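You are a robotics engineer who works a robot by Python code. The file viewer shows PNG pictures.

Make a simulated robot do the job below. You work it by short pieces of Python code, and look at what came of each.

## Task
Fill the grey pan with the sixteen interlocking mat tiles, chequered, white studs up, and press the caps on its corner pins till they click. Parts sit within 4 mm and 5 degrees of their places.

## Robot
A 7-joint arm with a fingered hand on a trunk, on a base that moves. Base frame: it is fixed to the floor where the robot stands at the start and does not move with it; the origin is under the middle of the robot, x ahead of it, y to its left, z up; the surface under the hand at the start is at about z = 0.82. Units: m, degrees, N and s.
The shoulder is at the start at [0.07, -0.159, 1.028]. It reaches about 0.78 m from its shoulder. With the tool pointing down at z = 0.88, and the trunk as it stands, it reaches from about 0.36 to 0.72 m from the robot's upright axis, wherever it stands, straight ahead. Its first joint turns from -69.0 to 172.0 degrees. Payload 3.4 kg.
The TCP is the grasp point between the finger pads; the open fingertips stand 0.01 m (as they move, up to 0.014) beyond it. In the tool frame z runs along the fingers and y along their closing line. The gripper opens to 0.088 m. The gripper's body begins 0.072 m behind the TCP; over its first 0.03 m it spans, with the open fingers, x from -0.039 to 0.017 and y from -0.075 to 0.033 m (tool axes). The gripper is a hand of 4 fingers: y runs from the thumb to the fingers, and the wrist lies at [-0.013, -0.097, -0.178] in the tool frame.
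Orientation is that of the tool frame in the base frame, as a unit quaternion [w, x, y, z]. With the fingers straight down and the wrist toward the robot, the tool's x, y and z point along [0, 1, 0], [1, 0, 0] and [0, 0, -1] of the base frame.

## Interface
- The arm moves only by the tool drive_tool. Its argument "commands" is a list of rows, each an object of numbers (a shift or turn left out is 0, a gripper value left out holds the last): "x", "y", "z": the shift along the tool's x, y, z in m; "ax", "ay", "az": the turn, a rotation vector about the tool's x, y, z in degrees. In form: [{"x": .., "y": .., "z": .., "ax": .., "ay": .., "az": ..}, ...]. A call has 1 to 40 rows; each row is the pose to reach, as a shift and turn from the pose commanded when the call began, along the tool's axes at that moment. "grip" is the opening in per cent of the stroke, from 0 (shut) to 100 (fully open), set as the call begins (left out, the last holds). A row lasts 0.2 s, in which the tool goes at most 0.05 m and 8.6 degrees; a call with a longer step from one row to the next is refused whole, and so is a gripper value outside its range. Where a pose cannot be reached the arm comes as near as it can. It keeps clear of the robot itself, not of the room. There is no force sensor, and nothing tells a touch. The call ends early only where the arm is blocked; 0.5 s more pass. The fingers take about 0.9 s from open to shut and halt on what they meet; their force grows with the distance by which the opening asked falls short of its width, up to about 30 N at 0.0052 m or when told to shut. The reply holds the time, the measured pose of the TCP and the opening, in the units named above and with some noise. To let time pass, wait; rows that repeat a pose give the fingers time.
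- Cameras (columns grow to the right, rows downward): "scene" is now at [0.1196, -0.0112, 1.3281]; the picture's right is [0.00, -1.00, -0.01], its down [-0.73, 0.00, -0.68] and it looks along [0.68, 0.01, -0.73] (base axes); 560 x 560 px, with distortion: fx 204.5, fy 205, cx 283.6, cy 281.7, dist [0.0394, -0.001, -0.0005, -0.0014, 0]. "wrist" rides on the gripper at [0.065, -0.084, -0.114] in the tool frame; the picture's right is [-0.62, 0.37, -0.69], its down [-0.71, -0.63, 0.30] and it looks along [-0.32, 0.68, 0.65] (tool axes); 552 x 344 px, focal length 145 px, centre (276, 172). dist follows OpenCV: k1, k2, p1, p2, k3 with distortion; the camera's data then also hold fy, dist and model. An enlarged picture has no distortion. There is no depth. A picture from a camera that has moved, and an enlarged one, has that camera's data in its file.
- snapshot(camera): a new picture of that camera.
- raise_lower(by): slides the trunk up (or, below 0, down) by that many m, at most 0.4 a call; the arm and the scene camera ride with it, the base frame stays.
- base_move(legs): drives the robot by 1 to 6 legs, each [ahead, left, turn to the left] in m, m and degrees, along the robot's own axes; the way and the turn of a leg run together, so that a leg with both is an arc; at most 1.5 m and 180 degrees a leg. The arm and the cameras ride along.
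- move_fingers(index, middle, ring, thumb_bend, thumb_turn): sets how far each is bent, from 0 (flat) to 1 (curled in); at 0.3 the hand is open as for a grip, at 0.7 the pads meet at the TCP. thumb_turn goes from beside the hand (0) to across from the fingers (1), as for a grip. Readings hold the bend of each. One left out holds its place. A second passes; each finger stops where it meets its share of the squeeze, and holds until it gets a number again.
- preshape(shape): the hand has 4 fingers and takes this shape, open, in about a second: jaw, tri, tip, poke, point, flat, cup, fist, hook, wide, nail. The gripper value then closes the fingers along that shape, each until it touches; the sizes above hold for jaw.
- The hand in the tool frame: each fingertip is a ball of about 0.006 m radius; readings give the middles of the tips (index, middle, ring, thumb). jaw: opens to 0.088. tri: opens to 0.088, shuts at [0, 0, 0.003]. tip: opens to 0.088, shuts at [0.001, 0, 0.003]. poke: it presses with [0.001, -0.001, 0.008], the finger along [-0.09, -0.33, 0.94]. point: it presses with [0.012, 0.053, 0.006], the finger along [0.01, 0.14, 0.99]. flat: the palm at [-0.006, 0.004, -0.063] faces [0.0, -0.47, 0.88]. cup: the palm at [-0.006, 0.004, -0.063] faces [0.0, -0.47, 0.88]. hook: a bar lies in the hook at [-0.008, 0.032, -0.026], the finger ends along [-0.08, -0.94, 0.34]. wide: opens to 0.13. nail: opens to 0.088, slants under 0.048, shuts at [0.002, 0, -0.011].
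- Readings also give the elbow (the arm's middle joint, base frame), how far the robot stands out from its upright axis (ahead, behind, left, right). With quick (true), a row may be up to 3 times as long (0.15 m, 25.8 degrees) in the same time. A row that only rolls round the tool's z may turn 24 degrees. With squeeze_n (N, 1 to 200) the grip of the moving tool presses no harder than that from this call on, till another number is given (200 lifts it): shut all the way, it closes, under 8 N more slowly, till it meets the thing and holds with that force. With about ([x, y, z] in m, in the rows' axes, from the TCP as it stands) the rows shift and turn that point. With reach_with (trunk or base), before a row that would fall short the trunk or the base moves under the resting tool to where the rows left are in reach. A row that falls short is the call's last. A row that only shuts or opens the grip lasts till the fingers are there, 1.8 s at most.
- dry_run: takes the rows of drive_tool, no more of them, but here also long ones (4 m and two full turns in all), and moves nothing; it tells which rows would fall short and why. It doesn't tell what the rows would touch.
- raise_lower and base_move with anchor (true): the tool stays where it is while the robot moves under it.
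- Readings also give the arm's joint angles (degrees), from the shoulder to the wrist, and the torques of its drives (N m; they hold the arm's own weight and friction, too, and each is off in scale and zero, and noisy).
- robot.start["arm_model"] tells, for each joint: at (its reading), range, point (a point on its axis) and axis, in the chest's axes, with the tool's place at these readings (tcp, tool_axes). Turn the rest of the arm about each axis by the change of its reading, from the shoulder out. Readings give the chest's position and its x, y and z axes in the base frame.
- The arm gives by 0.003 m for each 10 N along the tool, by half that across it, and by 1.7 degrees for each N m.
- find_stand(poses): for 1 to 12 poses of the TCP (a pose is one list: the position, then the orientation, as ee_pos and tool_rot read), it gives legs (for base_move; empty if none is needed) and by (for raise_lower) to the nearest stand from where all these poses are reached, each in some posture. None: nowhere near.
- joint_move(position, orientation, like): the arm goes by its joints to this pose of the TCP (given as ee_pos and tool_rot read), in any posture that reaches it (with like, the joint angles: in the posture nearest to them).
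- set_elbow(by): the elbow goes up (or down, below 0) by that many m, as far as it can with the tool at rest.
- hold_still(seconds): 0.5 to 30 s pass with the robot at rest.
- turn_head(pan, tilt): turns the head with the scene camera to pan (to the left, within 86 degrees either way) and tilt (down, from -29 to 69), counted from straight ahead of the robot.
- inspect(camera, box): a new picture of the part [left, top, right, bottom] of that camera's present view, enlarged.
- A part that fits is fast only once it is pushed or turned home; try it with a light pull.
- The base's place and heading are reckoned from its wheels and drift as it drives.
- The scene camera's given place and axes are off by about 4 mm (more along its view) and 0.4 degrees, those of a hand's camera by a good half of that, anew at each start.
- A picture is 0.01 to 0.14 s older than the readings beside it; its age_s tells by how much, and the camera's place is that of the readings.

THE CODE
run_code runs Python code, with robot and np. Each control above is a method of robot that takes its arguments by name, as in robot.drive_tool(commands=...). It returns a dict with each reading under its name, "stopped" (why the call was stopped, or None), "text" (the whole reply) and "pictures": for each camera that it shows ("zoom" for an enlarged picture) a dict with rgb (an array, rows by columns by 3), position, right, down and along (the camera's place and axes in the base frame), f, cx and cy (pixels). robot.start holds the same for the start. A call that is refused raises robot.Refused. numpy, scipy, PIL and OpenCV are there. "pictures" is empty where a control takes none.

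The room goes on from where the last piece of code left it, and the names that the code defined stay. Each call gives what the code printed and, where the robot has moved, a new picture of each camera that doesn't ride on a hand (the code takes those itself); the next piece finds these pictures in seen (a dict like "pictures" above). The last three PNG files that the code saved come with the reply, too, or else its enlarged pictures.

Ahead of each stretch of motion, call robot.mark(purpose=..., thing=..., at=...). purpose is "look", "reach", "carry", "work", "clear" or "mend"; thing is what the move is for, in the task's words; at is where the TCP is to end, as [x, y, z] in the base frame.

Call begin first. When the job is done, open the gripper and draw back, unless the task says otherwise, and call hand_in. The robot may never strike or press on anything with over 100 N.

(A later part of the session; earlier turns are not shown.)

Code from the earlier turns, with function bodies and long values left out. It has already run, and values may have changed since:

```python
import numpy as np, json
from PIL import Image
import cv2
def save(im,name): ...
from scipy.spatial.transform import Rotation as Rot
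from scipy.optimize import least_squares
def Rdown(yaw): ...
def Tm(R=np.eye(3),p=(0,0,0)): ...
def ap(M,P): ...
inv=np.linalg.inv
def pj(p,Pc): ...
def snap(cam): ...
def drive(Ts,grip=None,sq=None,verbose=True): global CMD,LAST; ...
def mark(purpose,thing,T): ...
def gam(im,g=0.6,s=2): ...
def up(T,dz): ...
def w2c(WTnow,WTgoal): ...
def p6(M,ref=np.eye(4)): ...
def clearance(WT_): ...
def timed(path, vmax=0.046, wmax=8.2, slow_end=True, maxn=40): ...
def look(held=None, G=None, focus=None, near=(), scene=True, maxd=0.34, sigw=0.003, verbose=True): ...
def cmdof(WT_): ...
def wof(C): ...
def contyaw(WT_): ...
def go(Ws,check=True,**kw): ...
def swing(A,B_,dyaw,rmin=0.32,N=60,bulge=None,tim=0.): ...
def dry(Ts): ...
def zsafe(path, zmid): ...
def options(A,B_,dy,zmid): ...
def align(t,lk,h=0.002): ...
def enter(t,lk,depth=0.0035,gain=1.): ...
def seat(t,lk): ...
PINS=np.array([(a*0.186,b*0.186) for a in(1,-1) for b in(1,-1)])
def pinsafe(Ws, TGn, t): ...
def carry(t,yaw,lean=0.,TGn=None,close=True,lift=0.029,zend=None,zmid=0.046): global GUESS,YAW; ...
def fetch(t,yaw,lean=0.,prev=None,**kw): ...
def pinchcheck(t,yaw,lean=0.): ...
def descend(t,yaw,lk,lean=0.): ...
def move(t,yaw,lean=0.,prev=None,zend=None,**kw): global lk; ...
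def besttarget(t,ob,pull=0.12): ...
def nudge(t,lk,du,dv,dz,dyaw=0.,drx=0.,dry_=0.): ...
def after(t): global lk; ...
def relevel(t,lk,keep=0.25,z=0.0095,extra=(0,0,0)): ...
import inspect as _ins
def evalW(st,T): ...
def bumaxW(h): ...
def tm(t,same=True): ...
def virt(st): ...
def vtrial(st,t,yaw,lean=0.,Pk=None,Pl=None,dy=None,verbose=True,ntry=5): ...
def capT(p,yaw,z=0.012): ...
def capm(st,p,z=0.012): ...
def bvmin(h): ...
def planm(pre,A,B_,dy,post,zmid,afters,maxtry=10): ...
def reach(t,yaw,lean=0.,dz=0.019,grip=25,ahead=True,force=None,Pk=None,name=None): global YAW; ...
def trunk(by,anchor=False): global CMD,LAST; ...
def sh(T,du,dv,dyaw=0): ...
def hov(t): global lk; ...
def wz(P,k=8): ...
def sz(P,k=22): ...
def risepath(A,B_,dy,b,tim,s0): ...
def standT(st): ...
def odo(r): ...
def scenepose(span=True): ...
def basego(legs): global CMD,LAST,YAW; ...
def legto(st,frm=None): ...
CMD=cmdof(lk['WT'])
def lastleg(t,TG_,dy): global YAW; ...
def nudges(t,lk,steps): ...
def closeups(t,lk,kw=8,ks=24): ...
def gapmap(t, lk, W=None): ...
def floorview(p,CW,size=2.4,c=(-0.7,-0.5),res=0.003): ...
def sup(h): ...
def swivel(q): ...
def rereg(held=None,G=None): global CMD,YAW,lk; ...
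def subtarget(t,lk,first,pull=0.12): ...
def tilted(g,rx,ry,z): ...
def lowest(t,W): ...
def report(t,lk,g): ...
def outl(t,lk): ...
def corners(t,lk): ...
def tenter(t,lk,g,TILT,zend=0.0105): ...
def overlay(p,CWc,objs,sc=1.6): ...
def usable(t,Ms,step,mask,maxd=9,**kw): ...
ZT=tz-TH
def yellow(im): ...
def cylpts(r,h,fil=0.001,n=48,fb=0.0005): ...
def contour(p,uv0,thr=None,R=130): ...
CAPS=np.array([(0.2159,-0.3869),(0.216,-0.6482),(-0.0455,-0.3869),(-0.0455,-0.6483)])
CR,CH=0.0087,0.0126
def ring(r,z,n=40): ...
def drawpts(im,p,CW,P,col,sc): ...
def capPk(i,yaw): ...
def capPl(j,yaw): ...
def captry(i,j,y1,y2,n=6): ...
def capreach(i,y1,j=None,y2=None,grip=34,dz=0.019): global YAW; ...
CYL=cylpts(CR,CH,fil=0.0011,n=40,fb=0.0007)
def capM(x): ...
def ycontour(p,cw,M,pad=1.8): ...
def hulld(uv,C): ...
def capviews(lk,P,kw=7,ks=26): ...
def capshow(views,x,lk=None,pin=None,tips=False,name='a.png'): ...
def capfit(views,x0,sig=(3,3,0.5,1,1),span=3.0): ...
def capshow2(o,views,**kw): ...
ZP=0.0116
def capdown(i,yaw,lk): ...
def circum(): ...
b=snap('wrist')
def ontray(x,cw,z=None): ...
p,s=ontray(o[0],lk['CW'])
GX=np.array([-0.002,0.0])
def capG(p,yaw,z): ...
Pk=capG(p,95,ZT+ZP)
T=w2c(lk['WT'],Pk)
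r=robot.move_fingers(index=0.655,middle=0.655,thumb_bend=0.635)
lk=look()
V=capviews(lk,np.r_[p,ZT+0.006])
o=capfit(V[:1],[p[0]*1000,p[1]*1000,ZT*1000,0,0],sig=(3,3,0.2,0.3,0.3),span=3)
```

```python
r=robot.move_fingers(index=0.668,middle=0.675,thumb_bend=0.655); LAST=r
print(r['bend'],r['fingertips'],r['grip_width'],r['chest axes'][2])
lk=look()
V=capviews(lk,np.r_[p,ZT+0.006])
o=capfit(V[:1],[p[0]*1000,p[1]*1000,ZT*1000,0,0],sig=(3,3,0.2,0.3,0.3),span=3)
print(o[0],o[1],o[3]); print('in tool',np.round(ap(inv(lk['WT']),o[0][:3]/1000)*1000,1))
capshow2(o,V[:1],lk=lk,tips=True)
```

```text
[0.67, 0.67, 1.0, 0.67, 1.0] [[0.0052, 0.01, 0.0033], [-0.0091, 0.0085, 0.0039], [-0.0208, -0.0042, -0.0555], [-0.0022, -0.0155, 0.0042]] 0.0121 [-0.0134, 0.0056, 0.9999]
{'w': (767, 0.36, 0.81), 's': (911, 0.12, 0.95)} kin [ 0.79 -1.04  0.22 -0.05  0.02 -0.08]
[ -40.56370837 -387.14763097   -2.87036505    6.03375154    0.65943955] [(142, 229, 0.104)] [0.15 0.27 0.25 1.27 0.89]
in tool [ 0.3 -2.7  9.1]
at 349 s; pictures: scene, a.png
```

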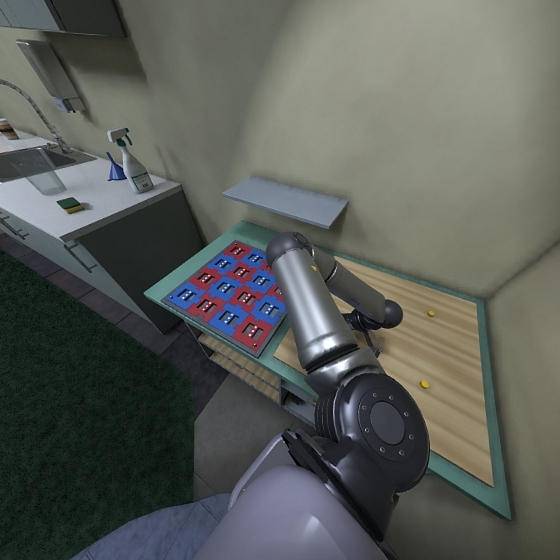

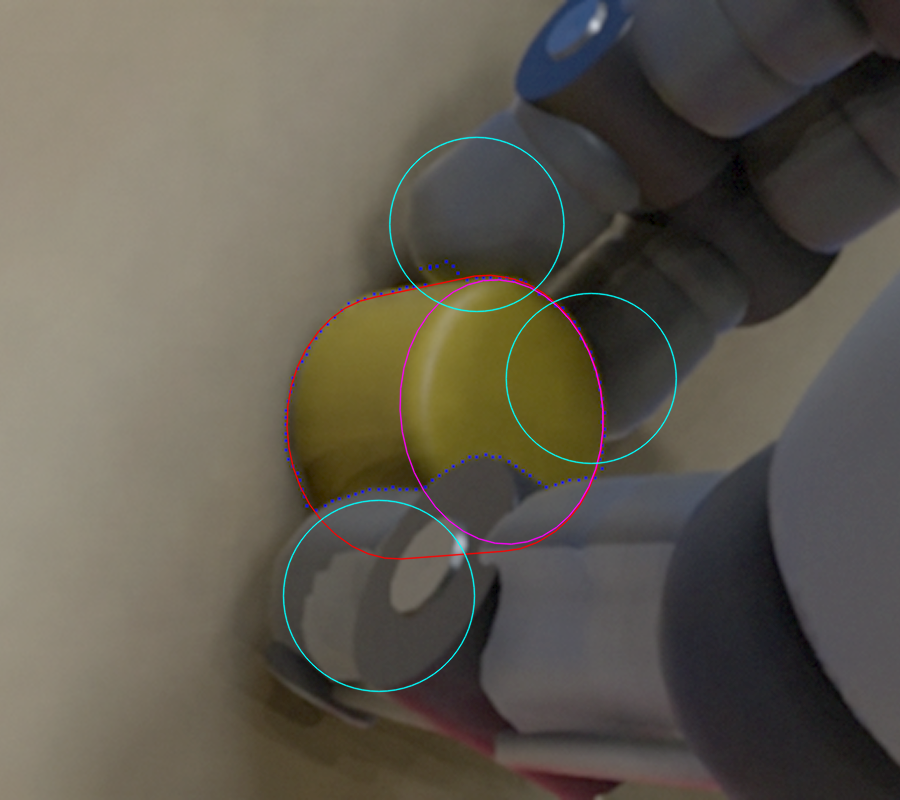

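```python
print(CYL.shape,CYL[:,2].min(),CYL[:,2].max(),np.unique(np.round(np.c_[np.hypot(CYL[:,0],CYL[:,1]),CYL[:,2]]*1000,2),axis=0))
pV=V[0][0]; print(pV['rgb'].shape,pV['f'])
save(np.hstack([gam(pV['rgb'],0.6,2.4)[:,250:1050],cv2.cvtColor(cv2.resize(np.clip(pV['rgb'].astype(float).sum(2)*1.1,0,255).astype(np.uint8),None,fx=2.4,fy=2.4,interpolation=cv2.INTER_CUBIC),cv2.COLOR_GRAY2RGB)[:gam(pV['rgb'],0.6,2.4).shape[0],250:1050]]),'a.png')
```

```text
(280, 3) 0.0 0.0126 [[ 7.6  12.6 ]
 [ 8.    0.  ]
 [ 8.15 12.45]
 [ 8.49  0.21]
 [ 8.55 12.05]
 [ 8.7   0.7 ]
 [ 8.7  11.5 ]]
(344, 552, 3) 1018.0
at 349 s; pictures: a.png
```

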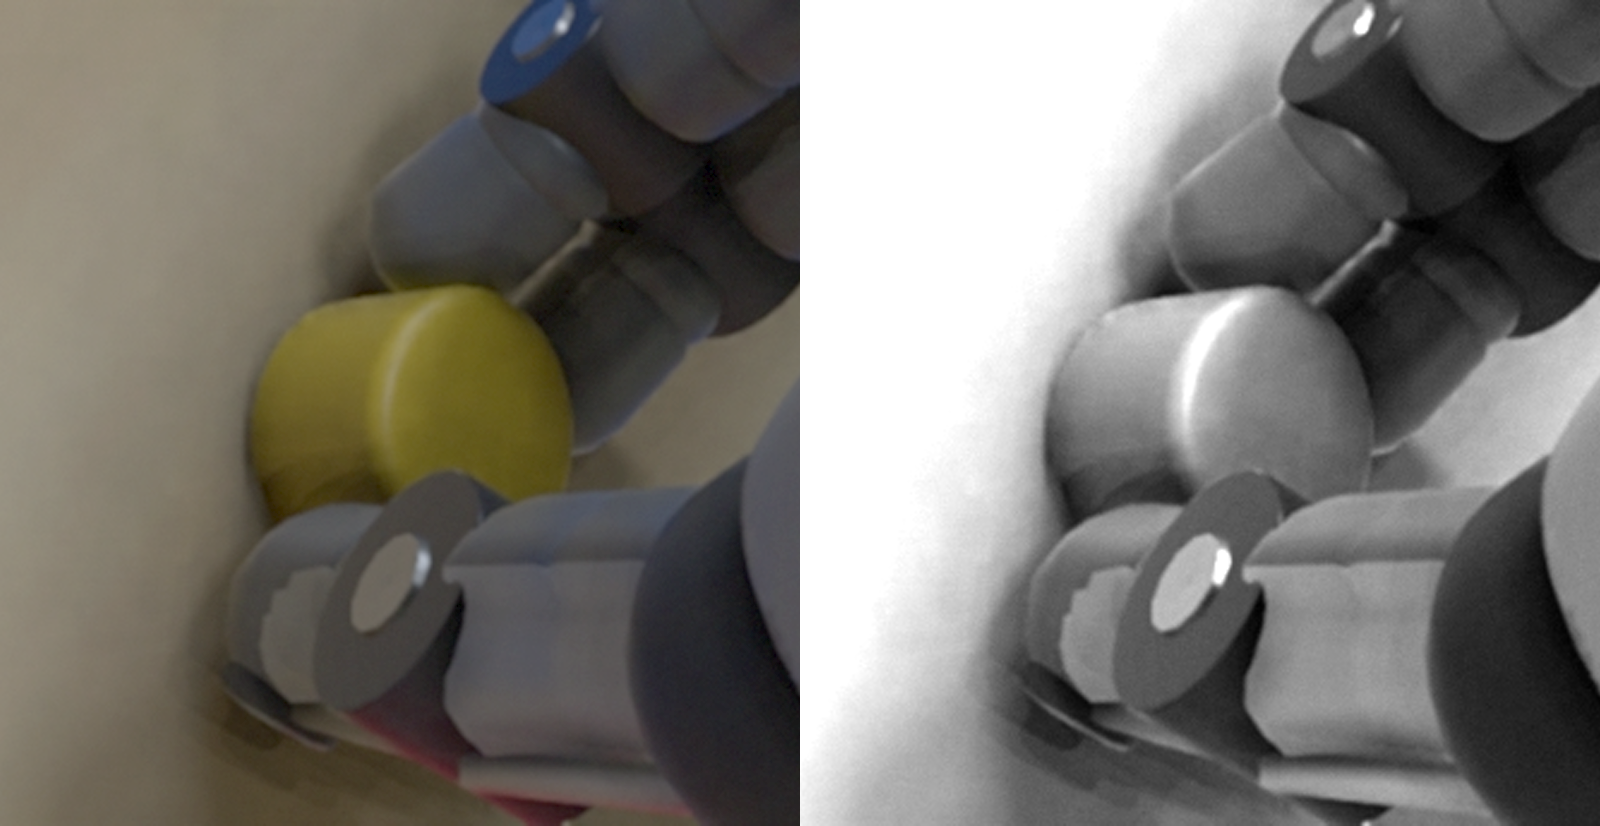

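```python
CYL=CYL*1.012; CR*=1.012; CH*=1.012
def rimpts(p,cw,M,half=2.6):
    a=np.radians(np.arange(0,360,5)); r_,z_=CR-0.00055,CH-0.0002; P=np.c_[r_*np.cos(a),r_*np.sin(a),np.full(len(a),z_)]
    c=inv(cw@M)[:3,3]; f=(np.cos(a)*c[0]+np.sin(a)*c[1])/np.hypot(c[0],c[1]); k=f>0.25
    uv=pj(p,ap(cw@M,P)); t=np.roll(uv,-1,0)-np.roll(uv,1,0); n=np.c_[t[:,1],-t[:,0]]; n/=np.linalg.norm(n,axis=1)[:,None]
    pxmm=p['f']/np.linalg.norm(c)/1000; s=np.arange(-half*pxmm,half*pxmm,0.25); L=cv2.GaussianBlur(p['rgb'].astype(np.float32).sum(2),(0,0),1.2); Y=cv2.GaussianBlur(yellow(p['rgb']).astype(np.float32),(0,0),1.0); out=[]
    for u_,n_ in zip(uv[k],n[k]):
        Q=(u_+s[:,None]*n_).astype(np.float32); l=cv2.remap(L,Q[:,:1],Q[:,1:],cv2.INTER_LINEAR)[:,0]; y=cv2.remap(Y,Q[:,:1],Q[:,1:],cv2.INTER_LINEAR)[:,0]; i=l.argmax(); w=int(0.9*pxmm*4)
        if i<w or i>=len(s)-w or y[i-w:i+w].min()<0.35: continue
        if min(l[i]-l[i-w],l[i]-l[i+w])>0.03*l[i]: out.append(Q[i])
    return np.array(out)
def capfit3(views,x0,sig=(3,3,1,8,8),span=3.0,floor=None,rim=True):
    x0=np.array(x0,float); sig=np.array(sig,float); o=capfit(views,x0,sig=(sig[0],sig[1],sig[2],1,1),span=span)
    if o is None: return None
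    x=o[0].copy(); D=o[2]; RP=[(p,cw,rimpts(p,cw,capM(x)),mm) for p,cw,C,n,mm in D if rim and mm<0.25]; RP=[r for r in RP if len(r[2])>4]; RG=ring(CR-0.00055,CH-0.0002,120)
    def res(x): return [hulld(pj(p,ap(cw@capM(x),CYL)),C)*mm for p,cw,C,n,mm in D]
    def rres(x): return [hulld(pj(p,ap(cw@capM(x),RG)),C)*mm for p,cw,C,mm in RP]
    for thr in (1.0,0.7,0.5,0.35,0.25):
        keep=[np.abs(e)<thr for e in res(x)]
        def f(x):
            e=[e[k]/0.08*np.sqrt(25/max(k.sum(),25)) for e,k in zip(res(x),keep)]+[e/0.15*np.sqrt(4/len(e)) for e in rres(x)]+[(x-x0)/sig]
            if floor is not None: e.append([(ap(capM(x),CYL)[:,2].min()-floor)/0.0003])
            return np.concatenate(e)
        J=lambda x:np.stack([(f(x+0.02*d)-f(x-0.02*d))/0.04 for d in np.eye(5)],1)
        s=least_squares(f,x,J,loss='soft_l1',max_nfev=25); x=s.x
    sd=np.sqrt(np.diag(inv(s.jac.T@s.jac)))
    st=[(int(k.sum()),len(k),round(float(np.std(e[k])),3)) for e,k in zip(res(x),keep) if k.any()]+[('rim',len(e),round(float(e.mean()),2),round(float(e.std()),2)) for e in rres(x)]
    return x,st,D+[(p,cw,C,None,mm) for p,cw,C,mm in RP],np.round(sd,2)
def intool(x,lk):
    G=inv(lk['WT'])@capM(x); a=-G[:3,2]; print('foot in tool',np.round(G[:3,3]*1000,1),'mid',np.round(ap(G,np.array([0,0,0.008]))*1000,1),'down axis leans (x,y) deg',np.round(np.degrees(a[:2]),1)); return G
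for fl in (None,ZT):
    o=capfit3(V[:1],[p[0]*1000-1,p[1]*1000-1,ZT*1000+0.5,0,0],floor=fl); print(np.round(o[0],2),o[1],o[3]); GC=intool(o[0],lk)
print(circum())
capshow2(o,V[:1],lk=lk,tips=True)
```

```text
[ -40.85 -387.53   -3.08    1.73    5.71] [(141, 229, 0.112), ('rim', 17, -0.05, 0.07)] [0.14 0.25 0.27 0.56 0.36]
foot in tool [ 0.6 -3.1  9.3] mid [-0.2 -3.4  1.3] down axis leans (x,y) deg [5.7 2.2]
[ -40.69 -387.21   -3.42    2.05    5.7 ] [(142, 229, 0.115), ('rim', 17, -0.07, 0.08)] [0.14 0.25 0.27 0.58 0.36]
foot in tool [ 0.5 -2.8  9.6] mid [-0.3 -3.1  1.7] down axis leans (x,y) deg [5.7 2.5]
(array([-0.8, -2.1]), np.float64(13.5))
at 349 s; pictures: a.png
```

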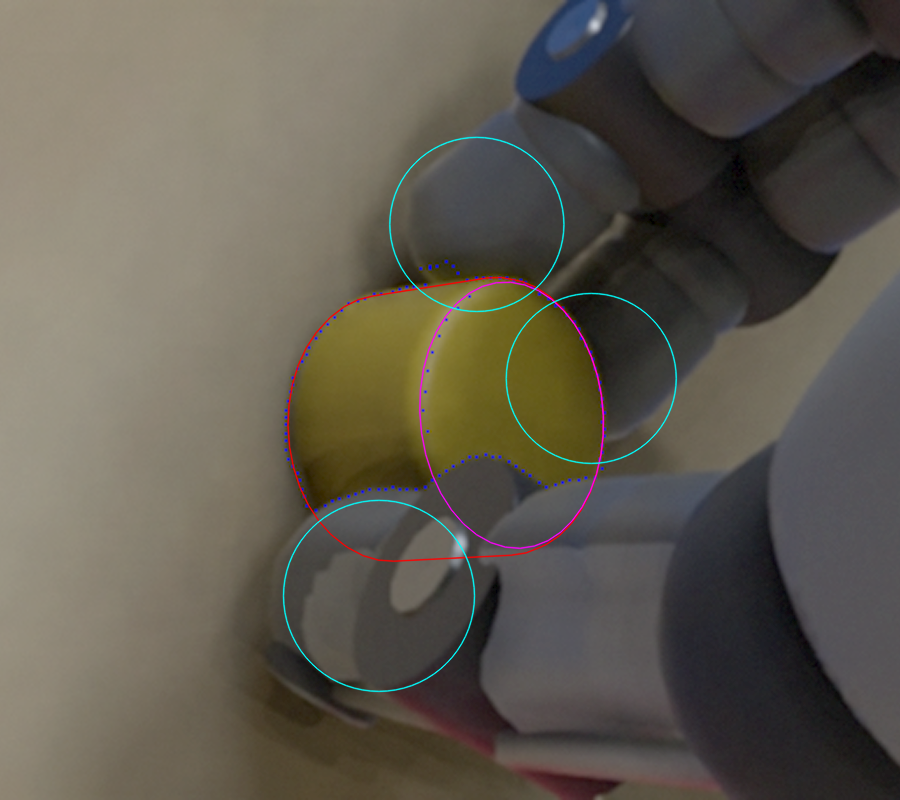

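```python
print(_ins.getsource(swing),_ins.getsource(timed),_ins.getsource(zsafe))
def tiltof(G,f=1.0):
    a=-G[:3,2]; v=np.cross(a,[0,0,1.]); return Rot.from_rotvec(f*v/np.linalg.norm(v)*np.arcsin(np.linalg.norm(v))).as_matrix()
def capgoal(j,yaw,zf,G,f=1.0):
    R_=Rdown(yaw)@tiltof(G,f); return Tm(R_,np.r_[PINS[j],zf]-R_@G[:3,3])
def capcarry(j,y2,G,zf=0.0145,lift=0.022,zmid=0.044):
    W0_=wof(CMD); A=up(W0_,lift); Hv=capgoal(j,y2,zf,G); B0=Tm(Rdown(y2),Hv[:3,3]+[0,0,0.011]); Rt=Rot.from_matrix(tiltof(G)).as_rotvec(); pre=[up(W0_,0.008),A]; last=None
    for cost,b,tim,p in options(A,B0,y2-contyaw(W0_),zmid)[:10]:
        mid=timed(zsafe(p,zmid)); mid=[Tm(T[:3,:3]@Rot.from_rotvec(Rt*(k+1)/len(mid)).as_matrix(),T[:3,3]) for k,T in enumerate(mid)]
        Ws=pre+mid+[Hv]; last=dry([cmdof(W) for W in Ws+[up(Hv,-0.012),up(Hv,-0.024)]])
        if last.startswith('every row'): print('bulge',b,tim,'rows',len(Ws),np.round(np.min([clearance(T) for T in Ws],0),3)); return Ws
    raise RuntimeError(last)
Ws=capcarry(3,95,GC)
for W in Ws: print(np.round(W[:3,3],3),round(contyaw(W),1))
```

```text
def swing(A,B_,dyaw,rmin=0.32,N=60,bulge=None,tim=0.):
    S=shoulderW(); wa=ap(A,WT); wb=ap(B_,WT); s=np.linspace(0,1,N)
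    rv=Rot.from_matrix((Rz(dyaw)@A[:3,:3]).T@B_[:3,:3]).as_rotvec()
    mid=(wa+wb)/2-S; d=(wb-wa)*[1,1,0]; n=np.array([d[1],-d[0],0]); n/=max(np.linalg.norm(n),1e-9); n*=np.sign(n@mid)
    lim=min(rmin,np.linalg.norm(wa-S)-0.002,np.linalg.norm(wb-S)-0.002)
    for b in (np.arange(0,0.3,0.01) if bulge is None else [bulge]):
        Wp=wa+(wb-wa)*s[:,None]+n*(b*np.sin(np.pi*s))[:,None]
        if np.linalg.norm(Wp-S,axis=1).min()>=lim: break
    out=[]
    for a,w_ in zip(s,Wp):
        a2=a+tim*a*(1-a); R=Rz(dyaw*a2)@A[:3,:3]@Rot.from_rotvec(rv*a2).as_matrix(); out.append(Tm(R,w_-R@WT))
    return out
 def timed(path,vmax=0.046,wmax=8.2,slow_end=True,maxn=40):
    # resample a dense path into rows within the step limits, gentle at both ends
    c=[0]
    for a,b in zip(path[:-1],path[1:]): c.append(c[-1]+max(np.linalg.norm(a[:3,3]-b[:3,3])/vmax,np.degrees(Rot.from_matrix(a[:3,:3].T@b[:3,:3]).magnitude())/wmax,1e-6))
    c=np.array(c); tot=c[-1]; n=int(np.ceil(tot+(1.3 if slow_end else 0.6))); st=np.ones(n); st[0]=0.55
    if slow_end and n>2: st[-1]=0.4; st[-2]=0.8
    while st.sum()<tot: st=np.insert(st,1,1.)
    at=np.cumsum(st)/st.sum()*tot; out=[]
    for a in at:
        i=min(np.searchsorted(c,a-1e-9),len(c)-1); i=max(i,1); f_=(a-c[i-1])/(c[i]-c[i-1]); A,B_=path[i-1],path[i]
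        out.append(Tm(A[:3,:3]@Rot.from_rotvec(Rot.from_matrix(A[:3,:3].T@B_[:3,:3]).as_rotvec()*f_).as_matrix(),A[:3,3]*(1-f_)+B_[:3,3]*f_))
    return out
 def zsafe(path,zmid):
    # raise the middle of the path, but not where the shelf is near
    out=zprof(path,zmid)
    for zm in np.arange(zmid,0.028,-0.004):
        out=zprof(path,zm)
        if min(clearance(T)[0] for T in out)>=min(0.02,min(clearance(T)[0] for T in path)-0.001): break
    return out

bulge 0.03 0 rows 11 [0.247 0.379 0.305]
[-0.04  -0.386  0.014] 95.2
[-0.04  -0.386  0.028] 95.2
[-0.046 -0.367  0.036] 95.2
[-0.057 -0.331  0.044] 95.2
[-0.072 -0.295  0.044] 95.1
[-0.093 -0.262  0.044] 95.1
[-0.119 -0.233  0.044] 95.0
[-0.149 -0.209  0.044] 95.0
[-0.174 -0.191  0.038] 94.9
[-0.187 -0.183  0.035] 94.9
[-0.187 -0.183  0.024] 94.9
at 349 s; pictures: scene
```

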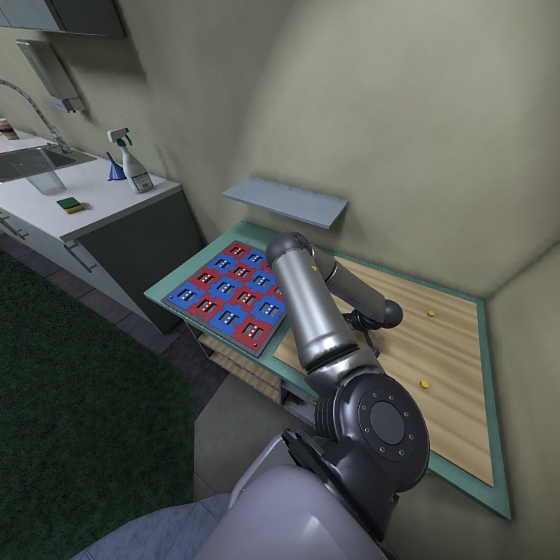

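```python
mark('carry','cap',cmdof(capgoal(3,95,0,GC)))
r=go(Ws); print(r['bend'],r['fingertips'])
def Mx(M):
    a=M[:3,2]; v=np.cross([0,0,1.],a); v=np.degrees(v/max(np.linalg.norm(v),1e-9)*np.arcsin(min(1,np.linalg.norm(v)))); return np.r_[M[:3,3]*1000,v[:2]]
def capsee(j,G=None,x0=None,sig=(3,3,2,8,8),tips=False,rim=True):
    global lk,V,o
    lk=look()
    if x0 is None: x0=Mx(lk['WT']@G)
    V=capviews(lk,np.array(x0[:3])/1000+[0,0,0.003]); o=capfit3(V,x0,sig=sig,rim=rim)
    if o is None: capshow2(o,V,lk=lk,pin=PINS[j]); print('no cap seen'); return None
    print('off pin',np.round(o[0][:2]-PINS[j]*1000,2),'foot z',round(o[0][2],2),'tilt',np.round(o[0][3:],1),o[1],o[3]); G=intool(o[0],lk)
    capshow2(o,V,lk=lk,pin=PINS[j],tips=tips); return G
G1=capsee(3,GC)
```

```text
t 352.8 stop None err [ 0.3 -0.8  0.5] [-0.02  0.05  0.12] w 0.0089 q [132, -14, -21, 140, 140, -52, -160] chest z 1.1462
[0.62, 0.66, 1.0, 0.66, 1.0] [[0.0046, 0.0141, 0.0036], [-0.011, 0.01, 0.0031], [-0.0208, -0.0042, -0.0555], [0.0024, -0.0098, 0.0024]]
{'w': (765, 0.23, 0.96), 's': (667, 0.11, 0.97)} kin [-0.56 -2.11  0.52 -0.08 -0.07 -0.09]
off pin [1.61 7.1 ] foot z 13.17 tilt [-6.6 -2.5] [(123, 206, 0.079), ('rim', 13, 0.03, 0.08)] [0.21 0.34 0.36 0.61 0.34]
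foot in tool [-0.7  3.4 11.1] mid [-1.2  4.   3.1] down axis leans (x,y) deg [ 3.7 -4.2]
at 353 s; pictures: scene, a.png
```

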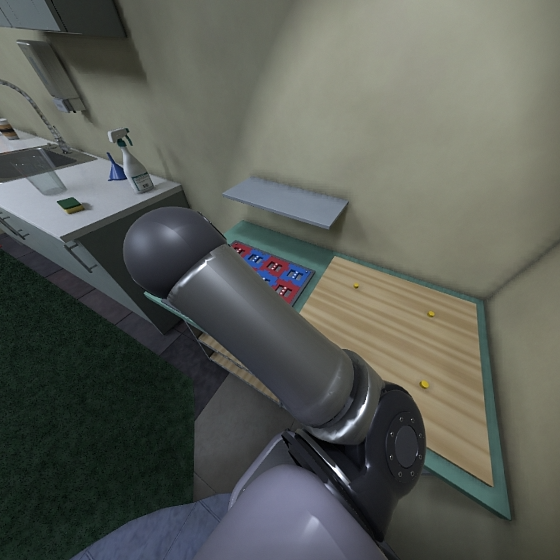

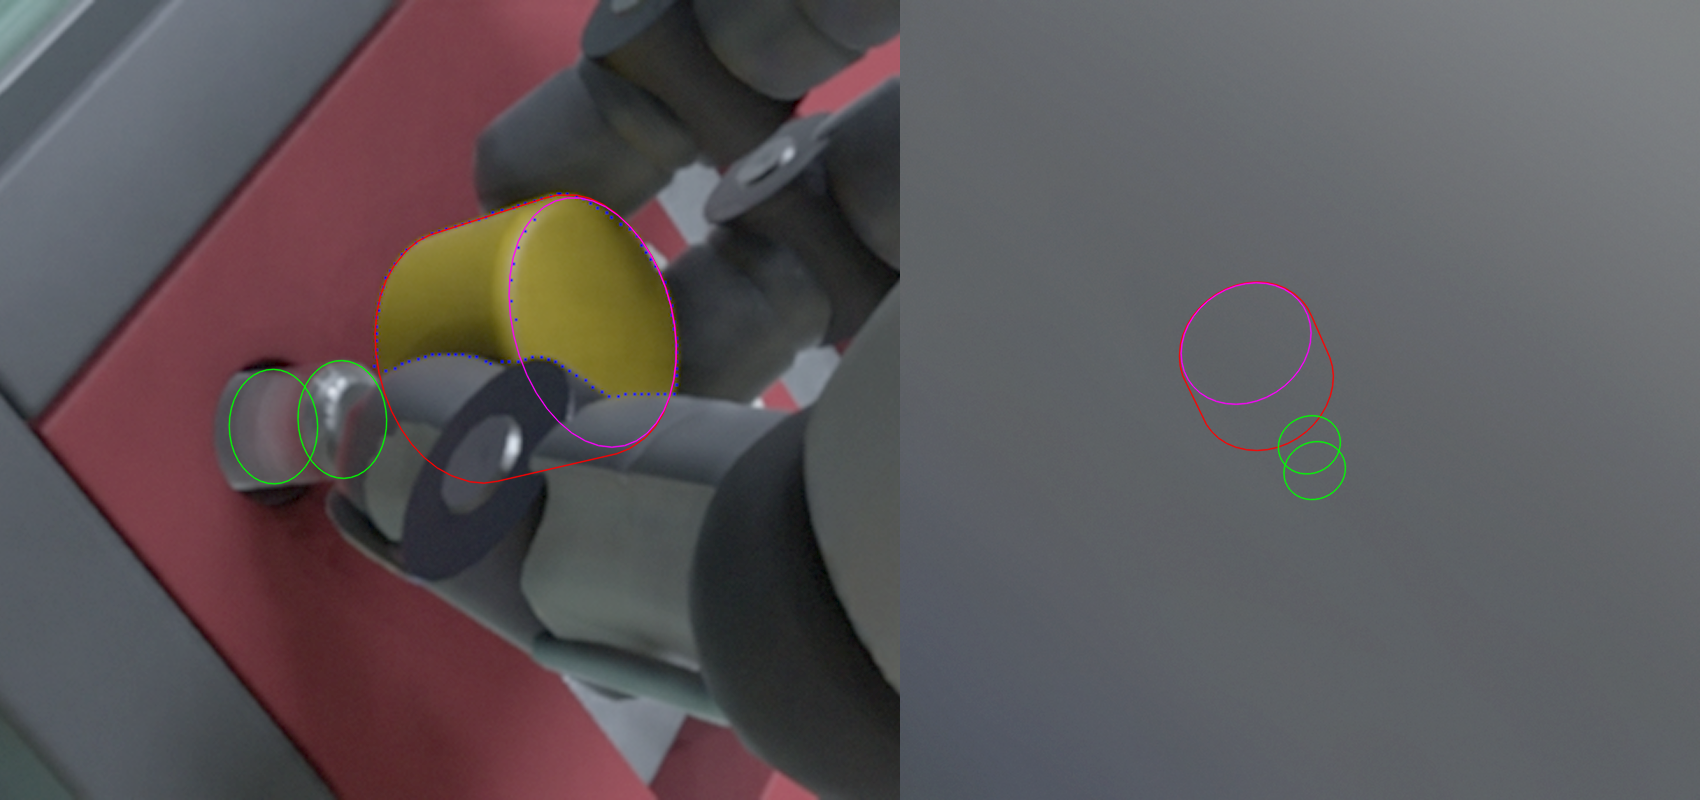

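```python
rr=robot.snapshot(camera='wrist'); print(rr.get('t'),rr.get('fingertips'),rr.get('bend'))
ray=np.array([-0.41,0.5,0.77]); G1=G1.copy(); G1[:3,3]-=0.0008*ray
Hv=capgoal(3,95,0.0122,G1); T=w2c(lk['WT'],Hv); print(p6(T,CMD))
Tm_=Tm(CMD[:3,:3]@Rot.from_rotvec(0.6*Rot.from_matrix(CMD[:3,:3].T@T[:3,:3]).as_rotvec()).as_matrix(),CMD[:3,3]+(T[:3,3]-CMD[:3,3])*[0.7,0.7,0.2])
d=dry([Tm_,T,up(T,-0.018)]); print(d); assert d.startswith('every')
r=drive([Tm_,T]); print(r['bend'],r['fingertips'])
G2=capsee(3,G1)
```

```text
None None None
[-1.59 -7.77 -1.91  6.86  1.86  0.51]
every row is in reach
t 353.6 stop None err [0.9 0.4 0.6] [0.07 0.06 0.11] w 0.0089 q [127, -10, -24, 142, 142, -64, -165] chest z 1.1462
[0.62, 0.66, 1.0, 0.66, 1.0] [[0.0046, 0.0141, 0.0036], [-0.011, 0.01, 0.0031], [-0.0208, -0.0042, -0.0555], [0.0024, -0.0098, 0.0024]]
{'w': (672, 0.26, 0.96), 's': (783, 0.11, 0.96)} kin [-0.02 -1.49  0.49 -0.02 -0.07 -0.02]
off pin [-0.2   0.32] foot z 11.89 tilt [-0.6 -0.1] [(122, 205, 0.079), ('rim', 14, -0.04, 0.42)] [0.19 0.37 0.32 0.64 0.35]
foot in tool [-0.5  3.1 10.7] mid [-1.   3.7  2.8] down axis leans (x,y) deg [ 3.6 -4.8]
at 354 s; pictures: scene, a.png
```

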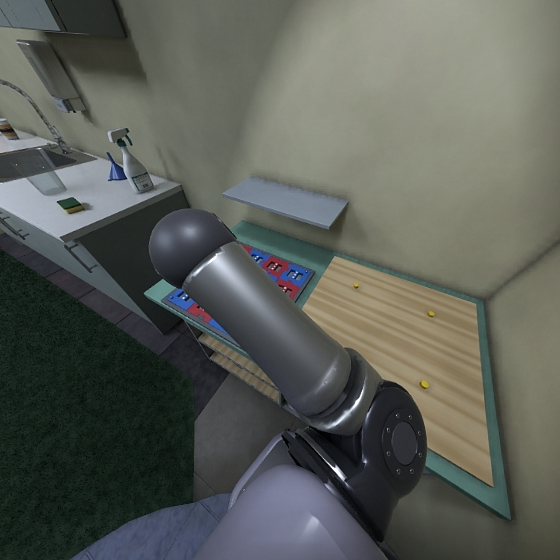

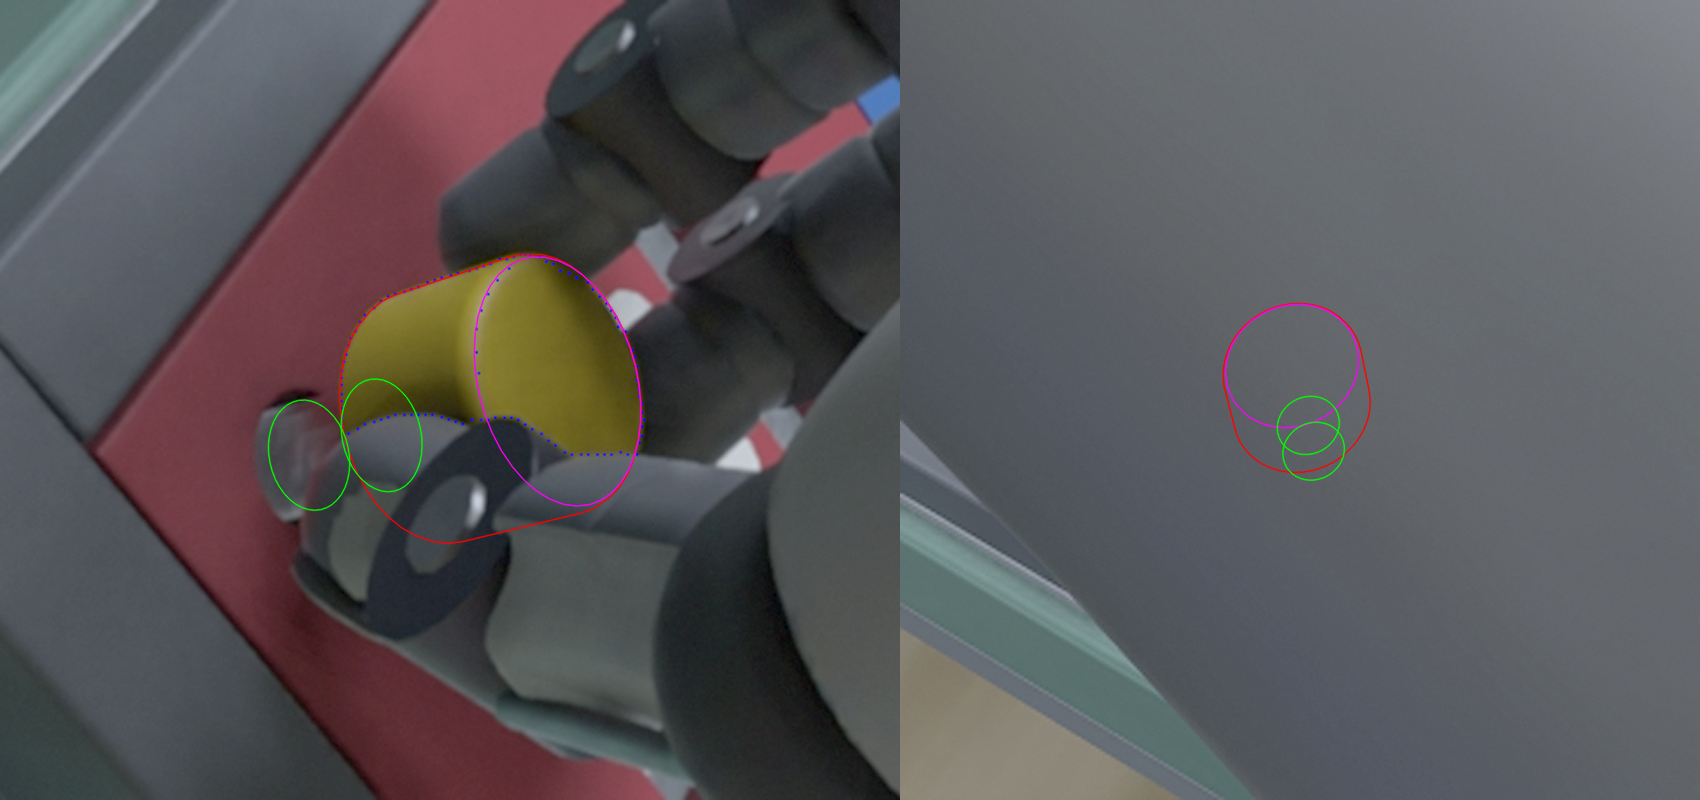

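```python
G=G2.copy(); G[:3,:3]=G1[:3,:3]
Ts=[w2c(lk['WT'],capgoal(3,95,z,G)) for z in (0.009,0.006,0.003)]
c0=LAST['chest axes'][2]; tq0=np.array(LAST['joint torques'])
r=drive(Ts); print(r['bend'],r['fingertips'],c0,r['chest axes'][2],np.round(np.array(r['joint torques'])-tq0,2))
G3=capsee(3,G2)
```

```text
t 354.6 stop None err [0.9 0.4 1.6] [0.17 0.08 0.24] w 0.0089 q [125, -10, -23, 141, 143, -65, -166] chest z 1.1462
[0.62, 0.66, 1.0, 0.66, 1.0] [[0.0046, 0.0141, 0.0036], [-0.011, 0.01, 0.0031], [-0.0208, -0.0042, -0.0555], [0.0024, -0.0098, 0.0024]] [-0.0139, 0.006, 0.9999] [-0.0139, 0.0061, 0.9999] [ 0.38 -0.56  0.28 -0.15  0.   -0.03 -0.03]
{'w': (713, 0.23, 0.95), 's': (810, 0.11, 0.96)} kin [-0.56 -1.35 -0.15 -0.04 -0.11 -0.11]
off pin [0.36 1.1 ] foot z 3.17 tilt [-0.3  0. ] [(123, 204, 0.1), ('rim', 14, -0.04, 0.51)] [0.21 0.4  0.34 0.65 0.36]
foot in tool [-0.8  3.5 11.2] mid [-1.3  4.1  3.2] down axis leans (x,y) deg [ 3.7 -4.5]
at 355 s; pictures: scene, a.png
```

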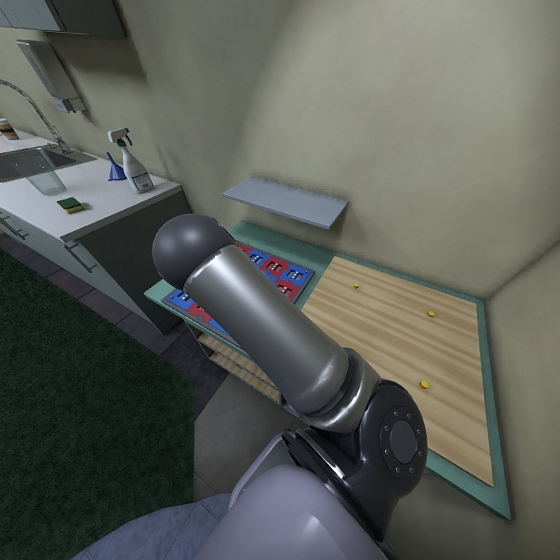

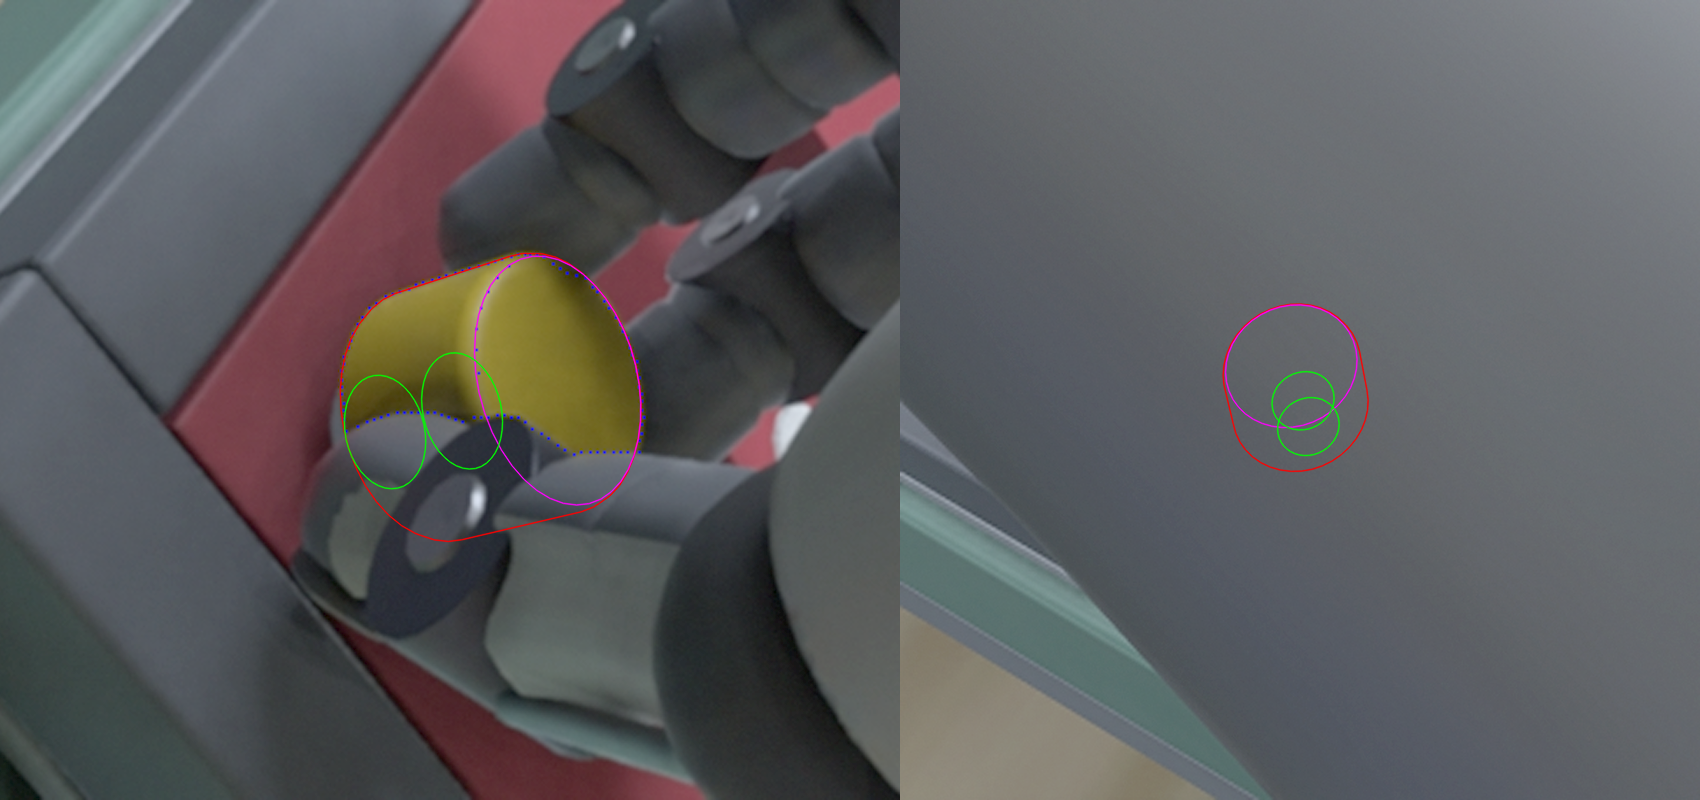

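```python
mark('work','cap',up(CMD,-0.004))
z0=lk['WT'][2,3]
r=drive([up(CMD,-0.003),up(CMD,-0.006),up(CMD,-0.008)]); print(r['bend'],r['fingertips'],c0,r['chest axes'][2],np.round(np.array(r['joint torques'])-tq0,2))
G4=capsee(3,G2); print('hand went down',(z0-lk['WT'][2,3])*1000)
```

```text
t 355.8 stop None err [0.6 2.  5.5] [-0.06  0.09  0.24] w 0.0102 q [124, -10, -23, 141, 144, -65, -166] chest z 1.146
[0.65, 0.67, 1.0, 0.62, 1.0] [[0.0037, 0.0124, 0.0035], [-0.0091, 0.0102, 0.0026], [-0.0208, -0.0042, -0.0555], [0.0004, -0.0136, 0.0022]] [-0.0139, 0.006, 0.9999] [-0.0149, 0.006, 0.9999] [-4.28 -0.61  0.97  1.95 -0.82  1.97 -0.16]
{'w': (878, 0.24, 0.94), 's': (824, 0.11, 0.95)} kin [-0.7  -1.57 -0.52 -0.09 -0.06 -0.07]
off pin [0.03 1.25] foot z 0.61 tilt [ 3.5 -0.2] [(120, 211, 0.088), ('rim', 16, 0.04, 0.07)] [0.19 0.36 0.31 0.58 0.35]
foot in tool [-1.6  0.7 11.5] mid [-2.1  0.8  3.5] down axis leans (x,y) deg [ 3.2 -1. ]
hand went down 2.114273987921758
at 356 s; pictures: scene, a.png
```

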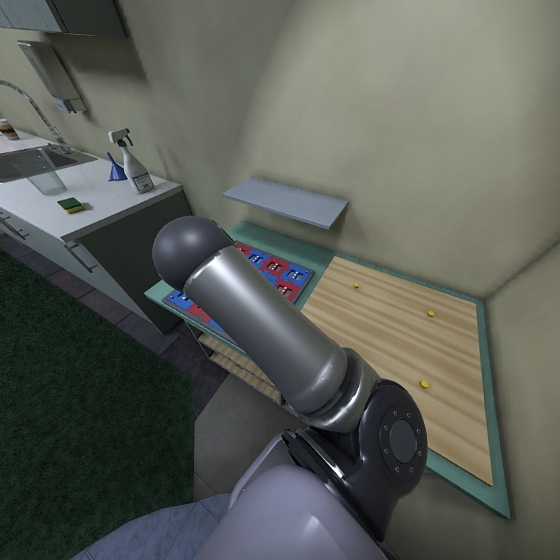

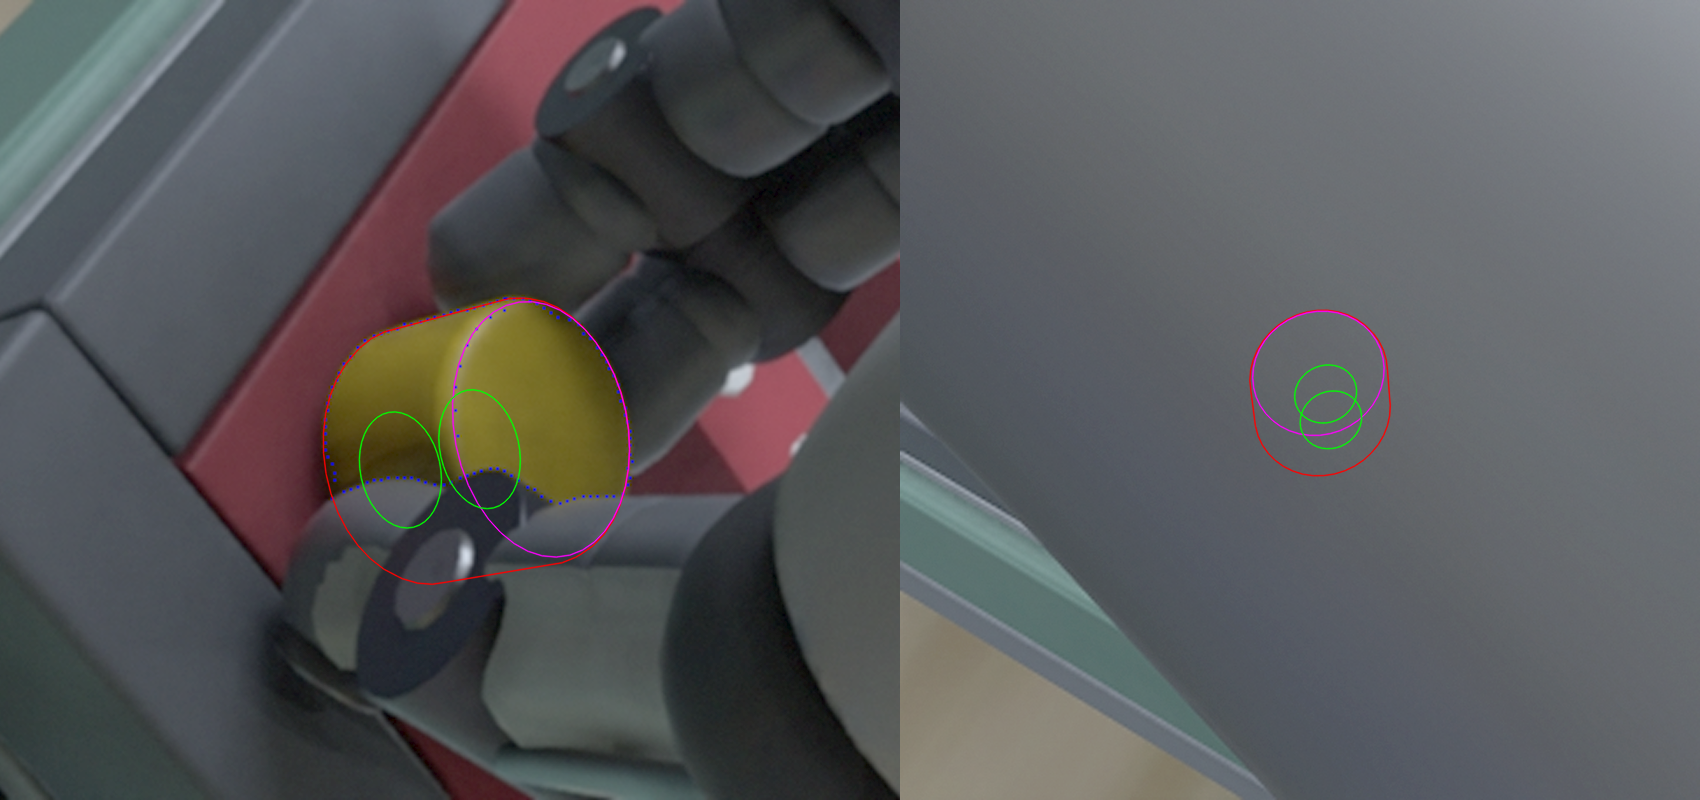

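```python
def blend(A,B_,fr,fp):
    return Tm(A[:3,:3]@Rot.from_rotvec(fr*Rot.from_matrix(A[:3,:3].T@B_[:3,:3]).as_rotvec()).as_matrix(),A[:3,3]+(B_[:3,3]-A[:3,3])*np.array(fp))
PK=np.array([0.001,-0.001,0.008])
def pokeT(j,yaw,ztip): R_=Rdown(yaw); return Tm(R_,np.r_[PINS[j],ztip]-R_@PK)
T=cmdof(pokeT(3,95,0.0127+0.010)); A=up(CMD,0.006)
Ts=[up(CMD,0.004),A,blend(A,T,0.1,[0,0,0.3]),blend(A,T,0.6,[0.5,0.5,0.75]),T]; d=dry(Ts+[up(T,-0.022)]); print(d,p6(T,CMD)); assert d.startswith('every')
mark('work','cap',cmdof(pokeT(3,95,0.0127)))
r=drive(Ts,grip=32); print(r['shape'],r['bend'],r['fingertips'])
G5=capsee(3,x0=np.r_[PINS[3]*1000,1.5,0,0])
```

```text
every row is in reach [ 2.87  5.88 25.52 -4.36  3.81 -0.23]
t 357.5 stop None err [-0.  -0.6  1. ] [-0.12 -0.11  0.12] w 0.029 q [132, -9, -24, 139, 132, -56, -157] chest z 1.146
tri [0.57, 0.57, 0.95, 0.57, 1.0] [[0.0075, 0.0206, 0.0034], [-0.0066, 0.0207, 0.0034], [-0.0207, -0.0053, -0.0469], [0.0002, -0.0209, 0.0029]]
{'w': (837, 0.19, 0.97), 's': (803, 0.12, 0.93)} kin [-0.61 -1.99  1.01 -0.11 -0.08 -0.01]
off pin [-0.28 -0.53] foot z 1.37 tilt [-1.7  0.9] [(171, 215, 0.092), ('rim', 15, 0.02, 0.05)] [0.11 0.16 0.23 0.54 0.36]
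foot in tool [ 2.  -2.5 29.1] mid [ 1.8 -2.3 21.1] down axis leans (x,y) deg [ 1.1 -1.6]
at 358 s; pictures: scene, a.png
```

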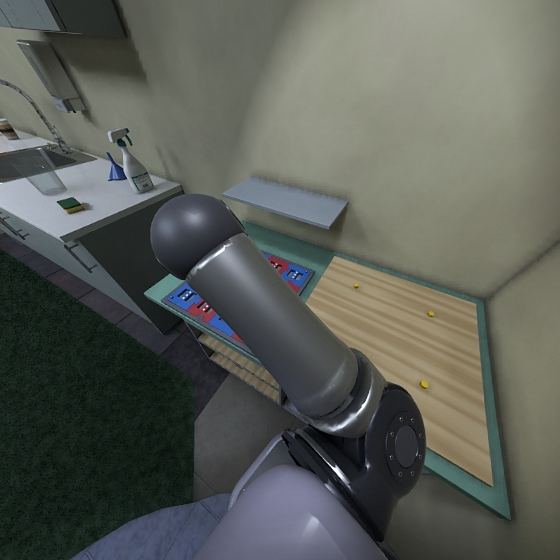

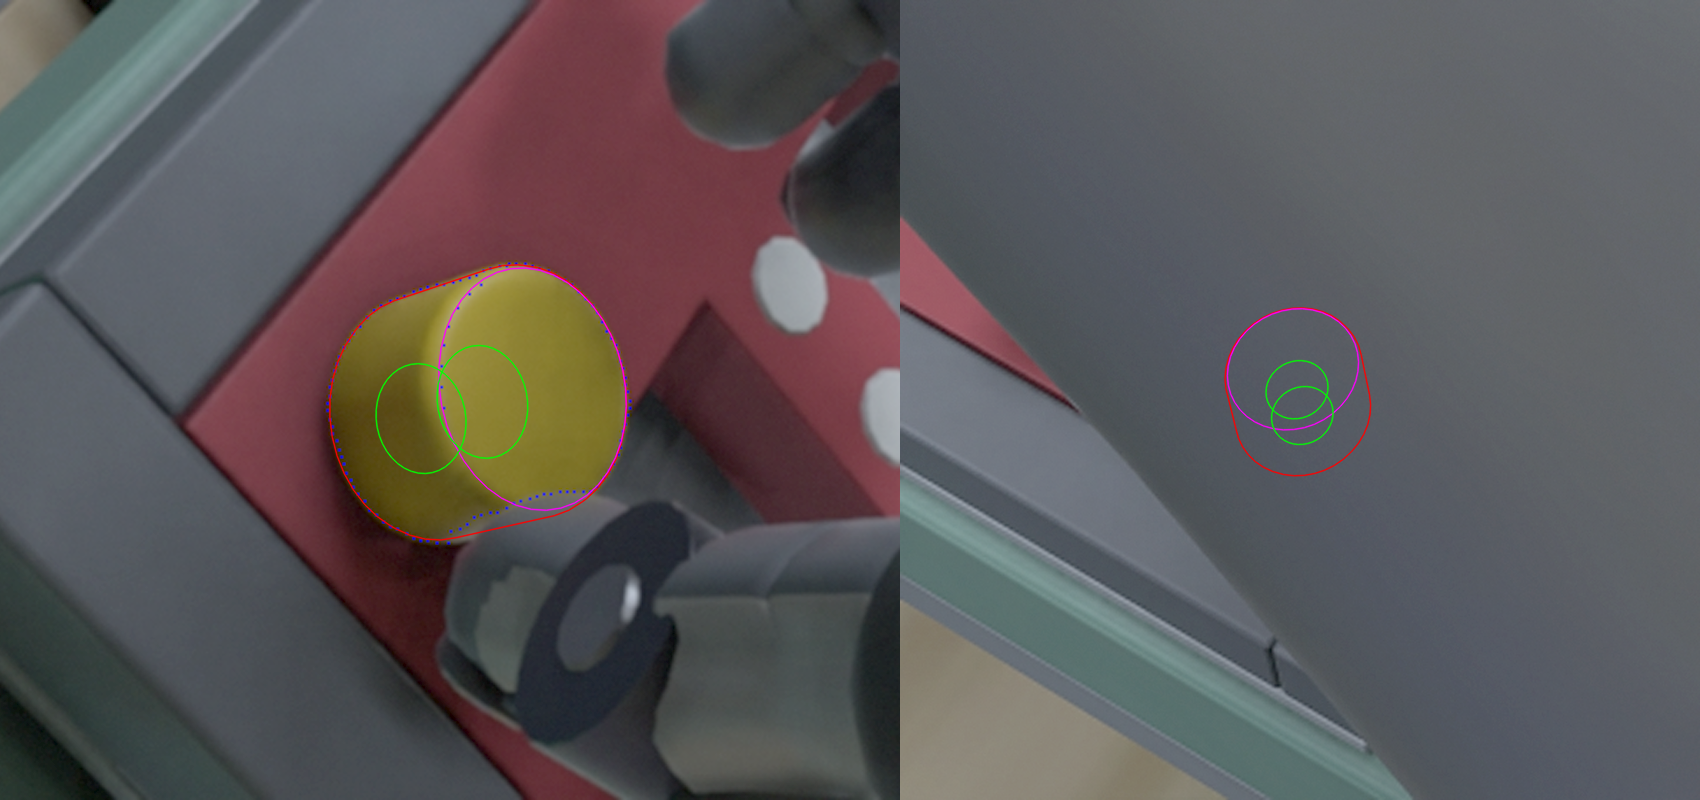

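```python
Vpre=V
r=robot.preshape(shape='poke'); LAST=r; print(r['bend'],r['fingertips'])
c0=r['chest axes'][2]; tq0=np.array(r['joint torques'])
Ts=[w2c(lk['WT'],pokeT(3,95,z)) for z in (0.0165,0.0125,0.009,0.006)]
r=drive(Ts); print(r['bend'],r['fingertips'],c0,r['chest axes'][2],np.round(np.array(r['joint torques'])-tq0,2))
G6=capsee(3,x0=np.r_[PINS[3]*1000,0.5,0,0],tips=True,rim=False); print('tip',np.round((ap(lk['WT'],PK)-np.r_[PINS[3],0])*1000,1))
```

```text
[0.67, 0.92, 0.92, 1.0, 0.93] [[0.0028, 0.0047, 0.0043], [-0.007, -0.0019, -0.0381], [-0.0216, -0.0054, -0.0421], [0.0087, 0.0012, -0.0319]]
t 360.3 stop None err [-0.2  1.5  6.6] [-0.53 -0.2   0.02] w 0.0002 q [128, -9, -24, 138, 134, -57, -158] chest z 1.1467
[0.71, 0.93, 0.95, 1.0, 1.0] [[0.0025, -0.0019, 0.0023], [-0.0072, -0.0025, -0.039], [-0.0206, -0.006, -0.0453], [0.0051, -0.0024, -0.0344]] [-0.0139, 0.006, 0.9999] [-0.0149, 0.0056, 0.9999] [-6.48  0.82  0.83  2.17 -0.6   1.61 -0.17]
{'w': (956, 0.19, 0.95), 's': (800, 0.11, 0.97)} kin [ 0.98 -2.03 -0.79 -0.01 -0.1   0.04]
off pin [-0.66 -1.93] foot z 1.95 tilt [-7.5 -2.1] [(151, 232, 0.113)] [0.14 0.21 0.35 1.39 0.78]
foot in tool [ 1.7 -4.5 18. ] mid [ 1.9 -3.4 10.1] down axis leans (x,y) deg [-1.4 -8.1]
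tip [-0.3  1.5 12. ]
at 360 s; pictures: scene, a.png
```

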